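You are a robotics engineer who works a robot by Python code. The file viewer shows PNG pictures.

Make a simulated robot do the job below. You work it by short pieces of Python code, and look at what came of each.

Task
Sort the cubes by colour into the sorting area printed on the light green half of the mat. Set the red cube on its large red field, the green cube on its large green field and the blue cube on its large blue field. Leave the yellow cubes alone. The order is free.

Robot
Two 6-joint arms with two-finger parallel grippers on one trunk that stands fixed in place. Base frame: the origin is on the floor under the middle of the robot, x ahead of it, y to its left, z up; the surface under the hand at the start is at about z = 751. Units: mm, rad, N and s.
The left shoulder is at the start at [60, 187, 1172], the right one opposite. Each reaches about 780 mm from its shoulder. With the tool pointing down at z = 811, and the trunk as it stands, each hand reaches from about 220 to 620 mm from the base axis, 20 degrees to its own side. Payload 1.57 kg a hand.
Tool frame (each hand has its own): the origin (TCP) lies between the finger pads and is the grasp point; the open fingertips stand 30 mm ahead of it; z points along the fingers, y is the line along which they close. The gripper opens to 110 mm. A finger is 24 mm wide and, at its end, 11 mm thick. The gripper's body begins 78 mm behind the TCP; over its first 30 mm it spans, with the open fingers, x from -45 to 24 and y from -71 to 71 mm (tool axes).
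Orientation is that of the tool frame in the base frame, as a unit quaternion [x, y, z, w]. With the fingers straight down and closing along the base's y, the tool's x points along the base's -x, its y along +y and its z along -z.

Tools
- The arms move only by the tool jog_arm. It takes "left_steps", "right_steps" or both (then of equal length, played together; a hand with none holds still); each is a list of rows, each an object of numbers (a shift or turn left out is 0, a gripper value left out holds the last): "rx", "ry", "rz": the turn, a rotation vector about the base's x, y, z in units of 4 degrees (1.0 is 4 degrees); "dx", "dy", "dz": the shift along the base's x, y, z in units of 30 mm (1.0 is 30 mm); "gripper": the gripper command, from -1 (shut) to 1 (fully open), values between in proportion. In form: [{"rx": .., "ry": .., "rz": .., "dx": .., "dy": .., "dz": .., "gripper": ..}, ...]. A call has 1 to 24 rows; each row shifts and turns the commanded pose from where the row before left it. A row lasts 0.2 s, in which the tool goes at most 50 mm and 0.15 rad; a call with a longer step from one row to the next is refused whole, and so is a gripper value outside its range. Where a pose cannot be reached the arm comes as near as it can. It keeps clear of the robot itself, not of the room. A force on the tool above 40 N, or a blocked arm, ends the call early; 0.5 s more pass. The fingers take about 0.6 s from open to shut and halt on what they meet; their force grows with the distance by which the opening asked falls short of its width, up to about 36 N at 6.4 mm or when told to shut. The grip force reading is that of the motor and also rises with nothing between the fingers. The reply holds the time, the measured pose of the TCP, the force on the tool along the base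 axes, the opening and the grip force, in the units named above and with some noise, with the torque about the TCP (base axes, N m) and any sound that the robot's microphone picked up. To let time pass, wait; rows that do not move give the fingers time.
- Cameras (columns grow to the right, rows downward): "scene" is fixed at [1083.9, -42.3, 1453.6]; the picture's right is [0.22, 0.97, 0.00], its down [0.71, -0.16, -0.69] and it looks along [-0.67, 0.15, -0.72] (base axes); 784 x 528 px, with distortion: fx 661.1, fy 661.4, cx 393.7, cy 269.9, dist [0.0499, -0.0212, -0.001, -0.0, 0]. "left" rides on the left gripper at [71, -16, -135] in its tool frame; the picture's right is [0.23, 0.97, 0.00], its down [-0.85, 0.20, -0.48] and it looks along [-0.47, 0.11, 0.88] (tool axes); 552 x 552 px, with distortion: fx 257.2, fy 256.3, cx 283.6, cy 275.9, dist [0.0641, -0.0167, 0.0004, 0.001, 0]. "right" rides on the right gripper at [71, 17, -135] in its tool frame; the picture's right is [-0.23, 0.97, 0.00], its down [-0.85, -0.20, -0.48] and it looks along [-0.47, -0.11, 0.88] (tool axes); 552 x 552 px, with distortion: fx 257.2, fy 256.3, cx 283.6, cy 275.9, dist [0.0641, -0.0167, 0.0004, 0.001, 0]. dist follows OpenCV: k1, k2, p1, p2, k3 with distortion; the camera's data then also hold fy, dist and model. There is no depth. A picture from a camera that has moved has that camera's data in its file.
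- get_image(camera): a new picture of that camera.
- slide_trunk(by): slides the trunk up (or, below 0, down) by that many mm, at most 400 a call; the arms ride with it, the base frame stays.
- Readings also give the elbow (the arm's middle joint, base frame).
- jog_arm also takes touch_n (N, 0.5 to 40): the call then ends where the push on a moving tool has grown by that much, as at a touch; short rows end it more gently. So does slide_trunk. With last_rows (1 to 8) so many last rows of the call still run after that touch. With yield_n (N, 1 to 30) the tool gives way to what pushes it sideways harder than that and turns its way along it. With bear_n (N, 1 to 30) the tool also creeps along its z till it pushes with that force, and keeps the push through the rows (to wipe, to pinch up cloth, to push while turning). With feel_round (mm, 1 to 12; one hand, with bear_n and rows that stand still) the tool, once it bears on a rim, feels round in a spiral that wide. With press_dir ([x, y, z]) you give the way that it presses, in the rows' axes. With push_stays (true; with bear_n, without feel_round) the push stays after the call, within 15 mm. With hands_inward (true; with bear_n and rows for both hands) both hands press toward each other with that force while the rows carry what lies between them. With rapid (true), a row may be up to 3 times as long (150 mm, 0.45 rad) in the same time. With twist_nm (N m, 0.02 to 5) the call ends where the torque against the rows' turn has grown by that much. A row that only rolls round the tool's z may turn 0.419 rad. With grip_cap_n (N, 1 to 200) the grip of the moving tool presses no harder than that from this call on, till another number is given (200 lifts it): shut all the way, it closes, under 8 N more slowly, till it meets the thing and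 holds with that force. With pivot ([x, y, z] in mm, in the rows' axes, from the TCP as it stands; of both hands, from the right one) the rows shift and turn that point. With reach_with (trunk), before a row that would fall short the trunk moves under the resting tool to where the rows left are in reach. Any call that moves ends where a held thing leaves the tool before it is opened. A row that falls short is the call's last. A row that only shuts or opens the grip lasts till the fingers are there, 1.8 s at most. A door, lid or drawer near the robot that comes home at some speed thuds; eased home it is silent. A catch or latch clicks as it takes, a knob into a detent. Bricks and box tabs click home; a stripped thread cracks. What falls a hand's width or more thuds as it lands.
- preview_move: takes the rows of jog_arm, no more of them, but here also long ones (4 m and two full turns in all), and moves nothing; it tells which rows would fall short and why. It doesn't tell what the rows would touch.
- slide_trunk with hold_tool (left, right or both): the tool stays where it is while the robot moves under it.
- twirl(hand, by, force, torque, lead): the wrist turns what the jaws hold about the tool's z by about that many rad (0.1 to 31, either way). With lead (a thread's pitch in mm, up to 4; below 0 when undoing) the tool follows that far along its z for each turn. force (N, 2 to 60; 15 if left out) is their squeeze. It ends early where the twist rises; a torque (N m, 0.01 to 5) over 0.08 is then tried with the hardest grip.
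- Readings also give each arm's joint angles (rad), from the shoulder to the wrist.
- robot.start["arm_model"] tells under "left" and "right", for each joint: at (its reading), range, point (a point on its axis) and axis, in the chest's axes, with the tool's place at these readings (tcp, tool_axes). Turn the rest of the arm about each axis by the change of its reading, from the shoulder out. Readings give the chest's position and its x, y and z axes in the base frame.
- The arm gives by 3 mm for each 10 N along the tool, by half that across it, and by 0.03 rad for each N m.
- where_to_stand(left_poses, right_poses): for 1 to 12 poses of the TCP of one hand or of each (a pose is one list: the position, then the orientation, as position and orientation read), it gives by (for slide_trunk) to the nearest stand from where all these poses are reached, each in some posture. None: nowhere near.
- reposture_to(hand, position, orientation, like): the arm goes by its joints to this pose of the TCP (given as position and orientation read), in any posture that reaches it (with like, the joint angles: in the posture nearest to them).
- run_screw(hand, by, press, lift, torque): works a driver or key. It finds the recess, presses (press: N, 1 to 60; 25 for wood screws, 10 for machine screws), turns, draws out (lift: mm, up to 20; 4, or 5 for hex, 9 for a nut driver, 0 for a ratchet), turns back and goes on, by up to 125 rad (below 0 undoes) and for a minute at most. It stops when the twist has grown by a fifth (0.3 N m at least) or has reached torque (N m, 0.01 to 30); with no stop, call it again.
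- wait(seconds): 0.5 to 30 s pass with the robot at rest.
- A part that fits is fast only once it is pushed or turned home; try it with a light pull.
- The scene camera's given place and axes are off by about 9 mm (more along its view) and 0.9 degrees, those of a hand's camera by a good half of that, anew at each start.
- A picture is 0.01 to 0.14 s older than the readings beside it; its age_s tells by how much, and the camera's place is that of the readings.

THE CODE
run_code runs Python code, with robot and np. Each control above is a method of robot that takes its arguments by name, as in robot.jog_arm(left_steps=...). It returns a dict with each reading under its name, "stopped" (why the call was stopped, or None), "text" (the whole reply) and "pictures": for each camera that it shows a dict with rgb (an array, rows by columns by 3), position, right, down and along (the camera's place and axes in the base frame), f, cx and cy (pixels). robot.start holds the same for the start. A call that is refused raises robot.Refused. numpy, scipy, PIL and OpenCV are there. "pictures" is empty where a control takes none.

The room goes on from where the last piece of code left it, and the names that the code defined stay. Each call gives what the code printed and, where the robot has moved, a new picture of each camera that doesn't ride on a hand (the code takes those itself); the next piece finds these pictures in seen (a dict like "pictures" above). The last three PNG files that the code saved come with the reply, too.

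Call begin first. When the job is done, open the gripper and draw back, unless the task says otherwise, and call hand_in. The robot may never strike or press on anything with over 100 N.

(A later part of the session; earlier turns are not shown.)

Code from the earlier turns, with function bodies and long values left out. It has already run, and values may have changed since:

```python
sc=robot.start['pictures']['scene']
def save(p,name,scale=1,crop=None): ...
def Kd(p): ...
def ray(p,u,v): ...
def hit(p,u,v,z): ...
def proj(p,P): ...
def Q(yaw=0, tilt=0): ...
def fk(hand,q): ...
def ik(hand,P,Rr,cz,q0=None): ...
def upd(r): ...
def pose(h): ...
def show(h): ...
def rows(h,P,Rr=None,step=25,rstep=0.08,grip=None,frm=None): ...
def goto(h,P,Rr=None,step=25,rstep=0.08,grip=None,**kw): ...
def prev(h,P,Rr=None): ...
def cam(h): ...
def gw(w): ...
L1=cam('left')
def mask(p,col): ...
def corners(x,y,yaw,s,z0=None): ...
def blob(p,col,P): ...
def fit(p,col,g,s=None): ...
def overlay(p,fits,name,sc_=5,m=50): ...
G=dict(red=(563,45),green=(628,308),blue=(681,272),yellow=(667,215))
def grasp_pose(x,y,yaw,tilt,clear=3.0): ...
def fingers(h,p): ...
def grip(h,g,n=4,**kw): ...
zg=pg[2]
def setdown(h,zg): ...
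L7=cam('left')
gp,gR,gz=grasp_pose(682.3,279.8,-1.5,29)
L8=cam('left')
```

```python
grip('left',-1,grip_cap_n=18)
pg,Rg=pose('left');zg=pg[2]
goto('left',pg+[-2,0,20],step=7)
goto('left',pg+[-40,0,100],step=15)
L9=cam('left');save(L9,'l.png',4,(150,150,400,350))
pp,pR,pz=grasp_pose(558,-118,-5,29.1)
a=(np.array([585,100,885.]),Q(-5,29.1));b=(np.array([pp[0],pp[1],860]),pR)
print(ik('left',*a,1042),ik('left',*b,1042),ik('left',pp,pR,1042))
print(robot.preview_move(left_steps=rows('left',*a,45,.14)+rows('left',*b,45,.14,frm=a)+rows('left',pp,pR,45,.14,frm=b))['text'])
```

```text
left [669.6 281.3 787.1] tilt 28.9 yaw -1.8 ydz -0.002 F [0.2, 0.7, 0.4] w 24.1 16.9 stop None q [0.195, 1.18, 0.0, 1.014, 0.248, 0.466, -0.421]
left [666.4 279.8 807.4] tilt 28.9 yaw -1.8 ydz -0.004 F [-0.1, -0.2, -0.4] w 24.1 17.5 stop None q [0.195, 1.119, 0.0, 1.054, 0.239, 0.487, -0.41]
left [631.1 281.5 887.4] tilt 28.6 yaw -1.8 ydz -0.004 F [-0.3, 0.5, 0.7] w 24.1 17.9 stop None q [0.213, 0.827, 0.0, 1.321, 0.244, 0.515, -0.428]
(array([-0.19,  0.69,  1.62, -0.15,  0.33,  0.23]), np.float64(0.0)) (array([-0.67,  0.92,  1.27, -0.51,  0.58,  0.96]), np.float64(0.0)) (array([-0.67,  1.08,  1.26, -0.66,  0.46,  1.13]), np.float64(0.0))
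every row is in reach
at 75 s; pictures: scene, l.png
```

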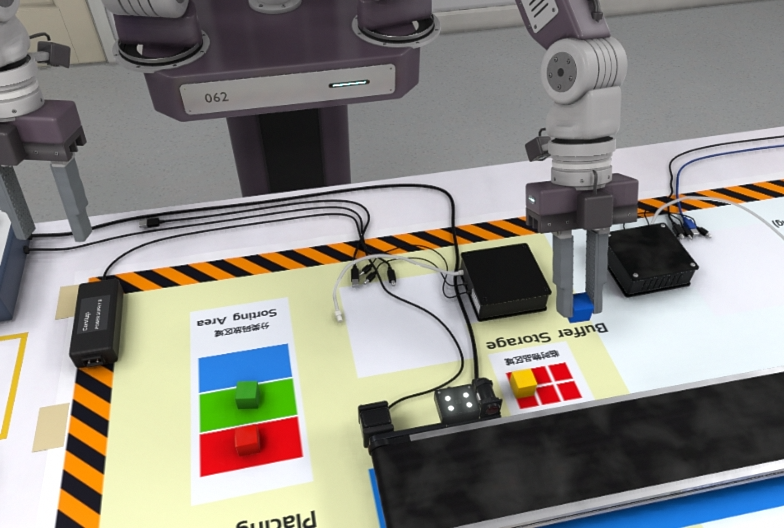

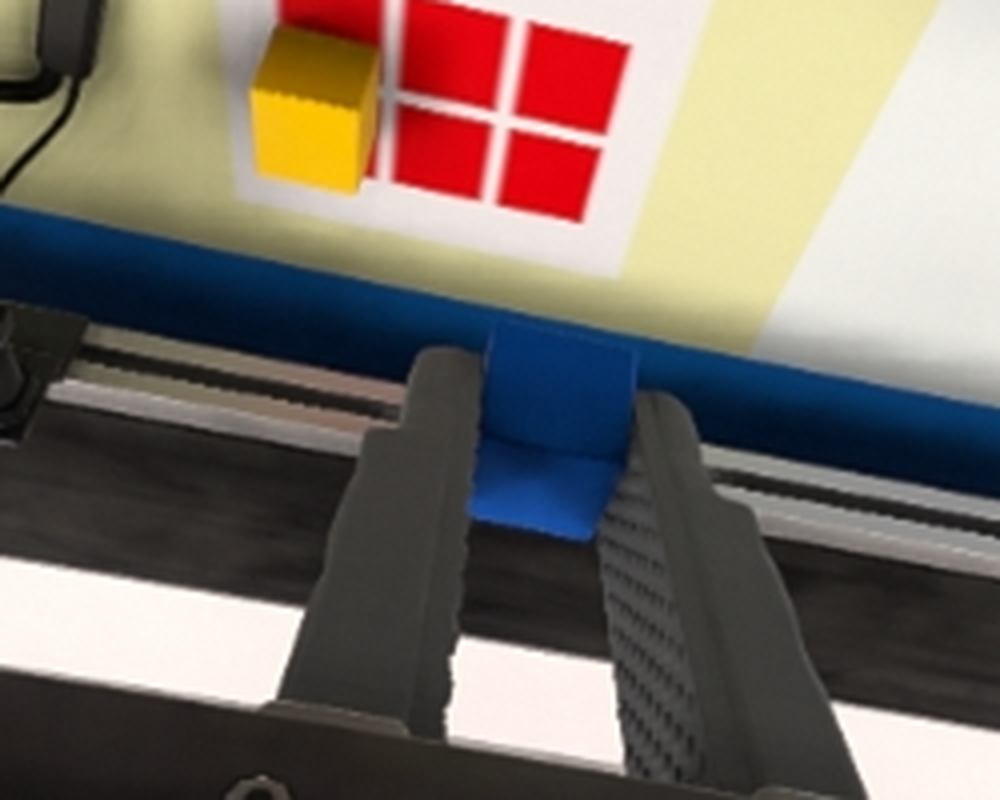

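```python
pp,pR,pz=grasp_pose(558,-118,-10,29.0)
goto('left',[590,100,885],Q(-8,29),step=22)
goto('left',[pp[0],pp[1],860],pR,step=22)
goto('left',[pp[0],pp[1],815],pR,step=15)
goto('left',[pp[0],pp[1],zg+8],pR,step=8)
L10=cam('left');save(L10,'l.png',3,(120,120,450,380))
```

```text
left [590.   98.6 884.7] tilt 29.1 yaw -7.8 ydz 0.002 F [0.1, -0.5, -0.1] w 24.1 17.6 stop None q [-0.173, 0.691, 0.0, 1.616, -0.063, 0.325, 0.091]
left [ 544.3 -115.5  860.6] tilt 29.1 yaw -9.9 ydz -0.001 F [1.1, -0.6, -0.4] w 24.1 17.5 stop None q [-0.653, 0.878, 0.0, 1.344, -0.478, 0.506, 0.853]
left [ 545.4 -115.8  813.6] tilt 29.1 yaw -10.0 ydz -0.002 F [0.1, -0.1, -1.5] w 24.1 17.2 stop None q [-0.653, 0.977, 0.0, 1.344, -0.579, 0.421, 0.967]
left [ 545.1 -116.4  794.8] tilt 29.2 yaw -9.9 ydz -0.001 F [0.1, -0.1, -0.1] w 24.1 17.0 stop None q [-0.653, 1.021, 0.0, 1.335, -0.625, 0.393, 1.016]
at 82 s; pictures: scene, l.png
```

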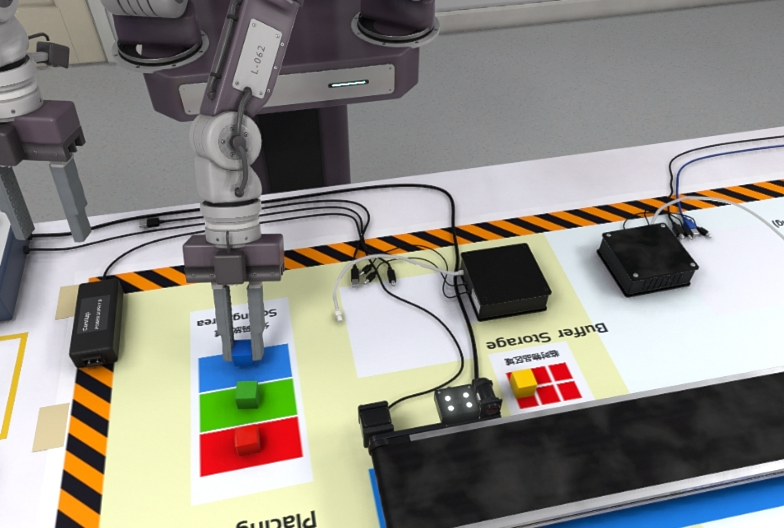

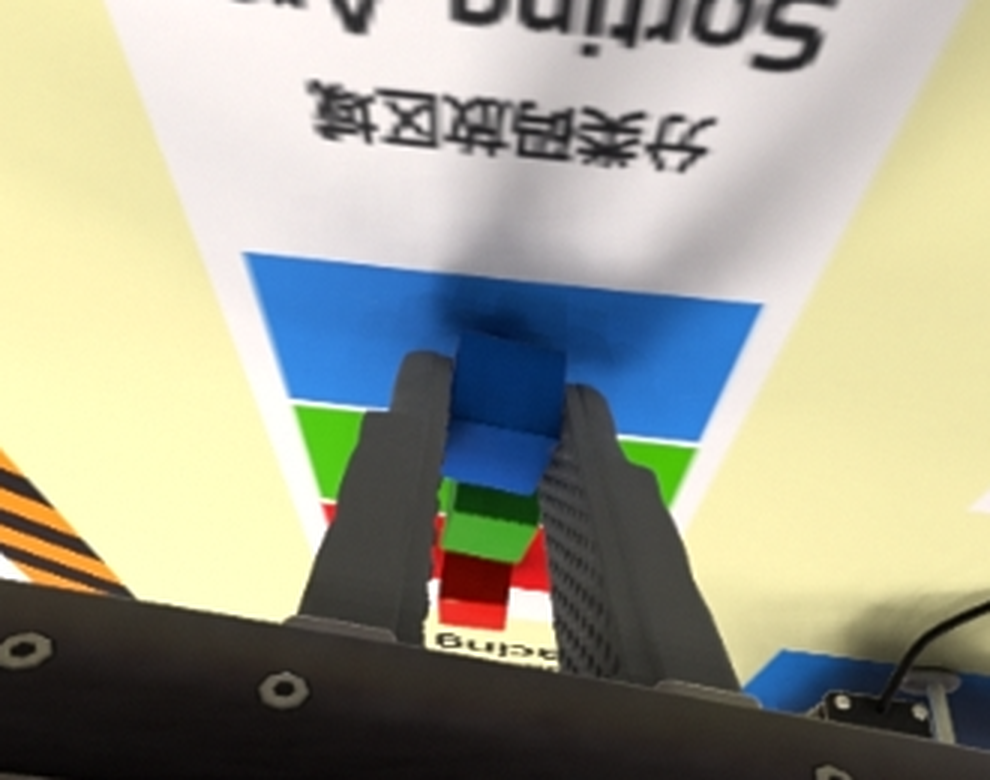

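```python
if setdown('left',zg):
    goto('left',[560,-100,890],Q(-15,25),step=20)
    L11=cam('left');save(L11,'l.png',4,(170,80,400,290))
```

```text
left [ 545.1 -114.9  785.2] tilt 29.1 yaw -9.9 ydz -0.001 F [-0.2, 0.7, -0.1] w 24.1 17.1 stop stopped in row 11 (left hand): the force on the tool changed by as much as was asked; the commanded pose now lies on the row's line, as far along as the tool got q [-0.653, 1.042, 0.0, 1.332, -0.651, 0.379, 1.044]
left [ 545.1 -114.9  785.2] tilt 29.1 yaw -10.0 ydz -0.002 F [0.6, -0.2, 0.4] w 24.1 17.2 stop None q [-0.653, 1.042, 0.0, 1.332, -0.651, 0.379, 1.044]
left [ 545.3 -114.6  785.2] tilt 29.1 yaw -9.9 ydz -0.001 F [0.3, 0.4, -0.2] w 50.0 0.1 stop None q [-0.653, 1.044, 0.0, 1.33, -0.648, 0.38, 1.038]
left [ 535.1 -111.8  824.1] tilt 29.1 yaw -9.9 ydz -0.001 F [0.5, 0.3, 0.1] w 50.0 0.1 stop None q [-0.661, 0.923, 0.0, 1.408, -0.597, 0.415, 0.991]
left [ 560.4 -101.   891.9] tilt 24.9 yaw -15.3 ydz 0.001 F [-0.5, 0.8, 0.5] w 50.0 0.1 stop None q [-0.579, 0.866, 0.0, 1.197, -0.211, 0.674, 0.45]
at 90 s; pictures: scene, l.png
```

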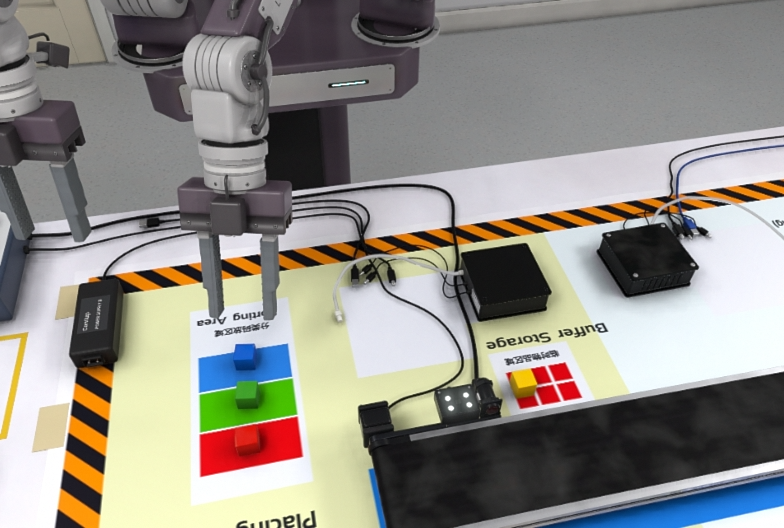

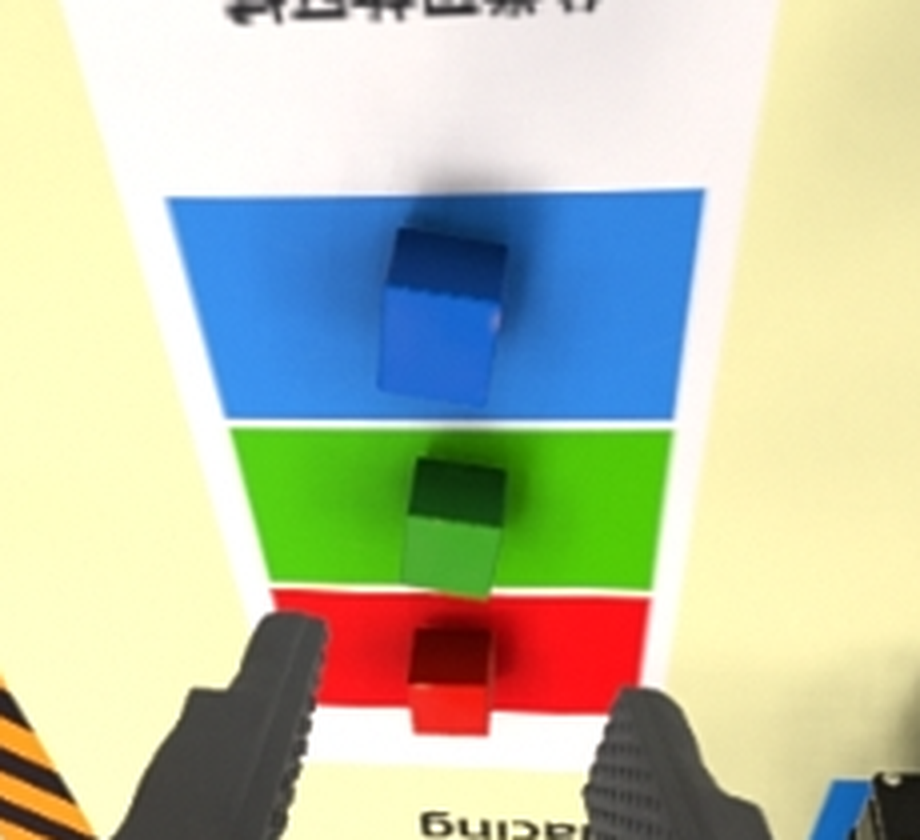

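```python
goto('left',[500,50,950],Q(-10,15),step=25)
goto('left',[430,200,970],Q(0,5),step=25)
upd(robot.jog_arm(left_steps=[{'gripper':1},{},{}],right_steps=[{'gripper':1},{},{}]))
upd(robot.wait(seconds=1.0));show('left');show('right')
S=cam('scene');save(S,'s.png',2.5,(170,280,640,510))
print(fit(sc,'yellow',G['yellow']),fit(S,'yellow',G['yellow']))
```

```text
left [500.9  49.5 950.9] tilt 15.1 yaw -9.8 ydz -0.001 F [0.4, -0.7, -0.3] w 50.0 0.0 stop None q [-0.321, 0.482, 0.0, 1.6, -0.052, 0.798, 0.182]
left [428.8 200.1 969.7] tilt 4.7 yaw -0.3 ydz 0.002 F [0.1, -0.9, 0.1] w 50.0 0.1 stop None q [0.035, 0.284, 0.0, 1.798, 0.0, 0.974, -0.042]
left [429.1 200.  970.1] tilt 4.8 yaw -0.3 ydz 0.002 F [0.3, 0.3, 0.6] w 110.0 0.1 stop None q [0.035, 0.288, 0.0, 1.791, 0.0, 0.981, -0.04]
right [ 451.8 -299.4  950.9] tilt 10.0 yaw -14.9 ydz 0.003 F [1.3, 0.5, -0.4] w 110.2 0.1 stop None q [0.281, 0.367, 0.0, 1.759, 0.007, 0.84, -0.024]
(array([6.647e+02, 2.175e+02, 6.000e-01, 2.200e+01]), np.float64(0.43)) (array([6.647e+02, 2.175e+02, 6.000e-01, 2.190e+01]), np.float64(0.42))
at 97 s; pictures: scene, s.png
```

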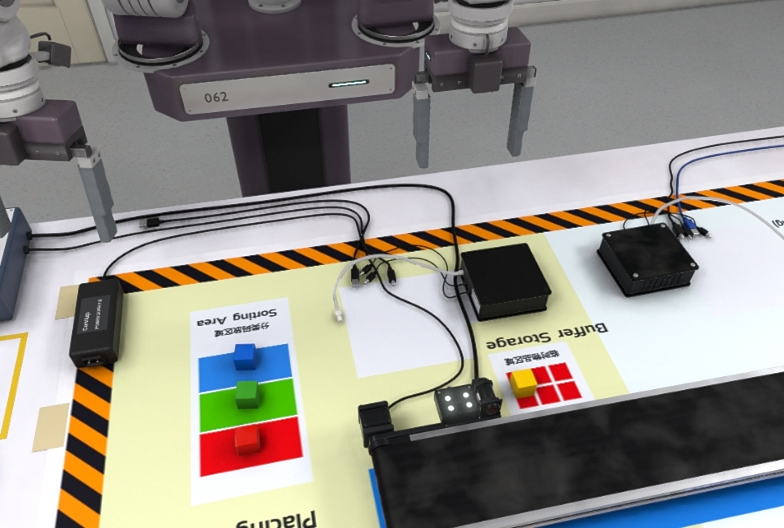

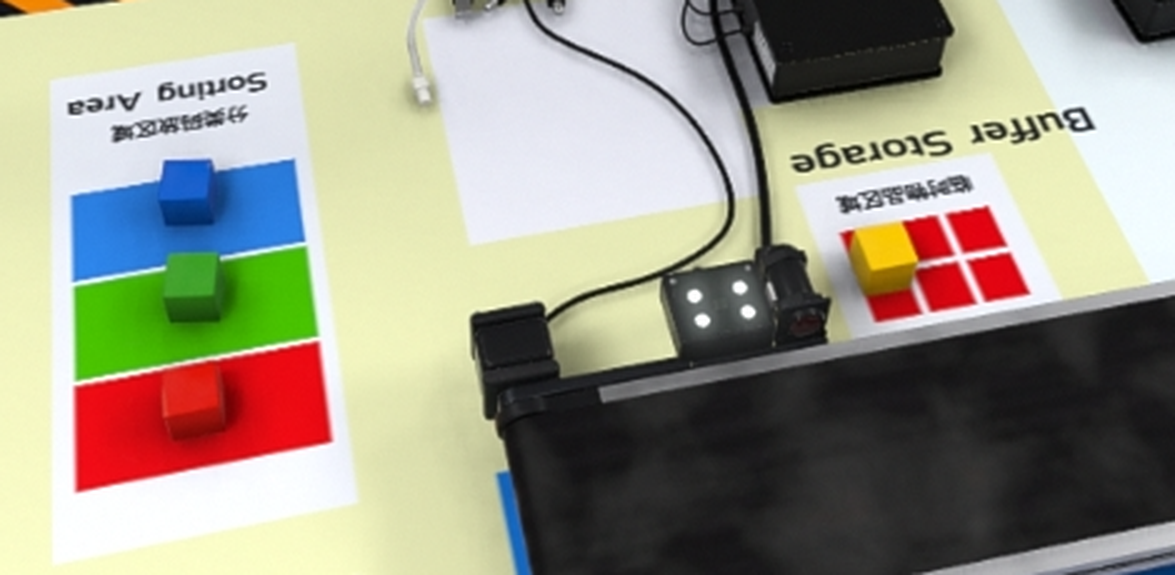

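Request:
hand_in()

```text
Handed in.
```

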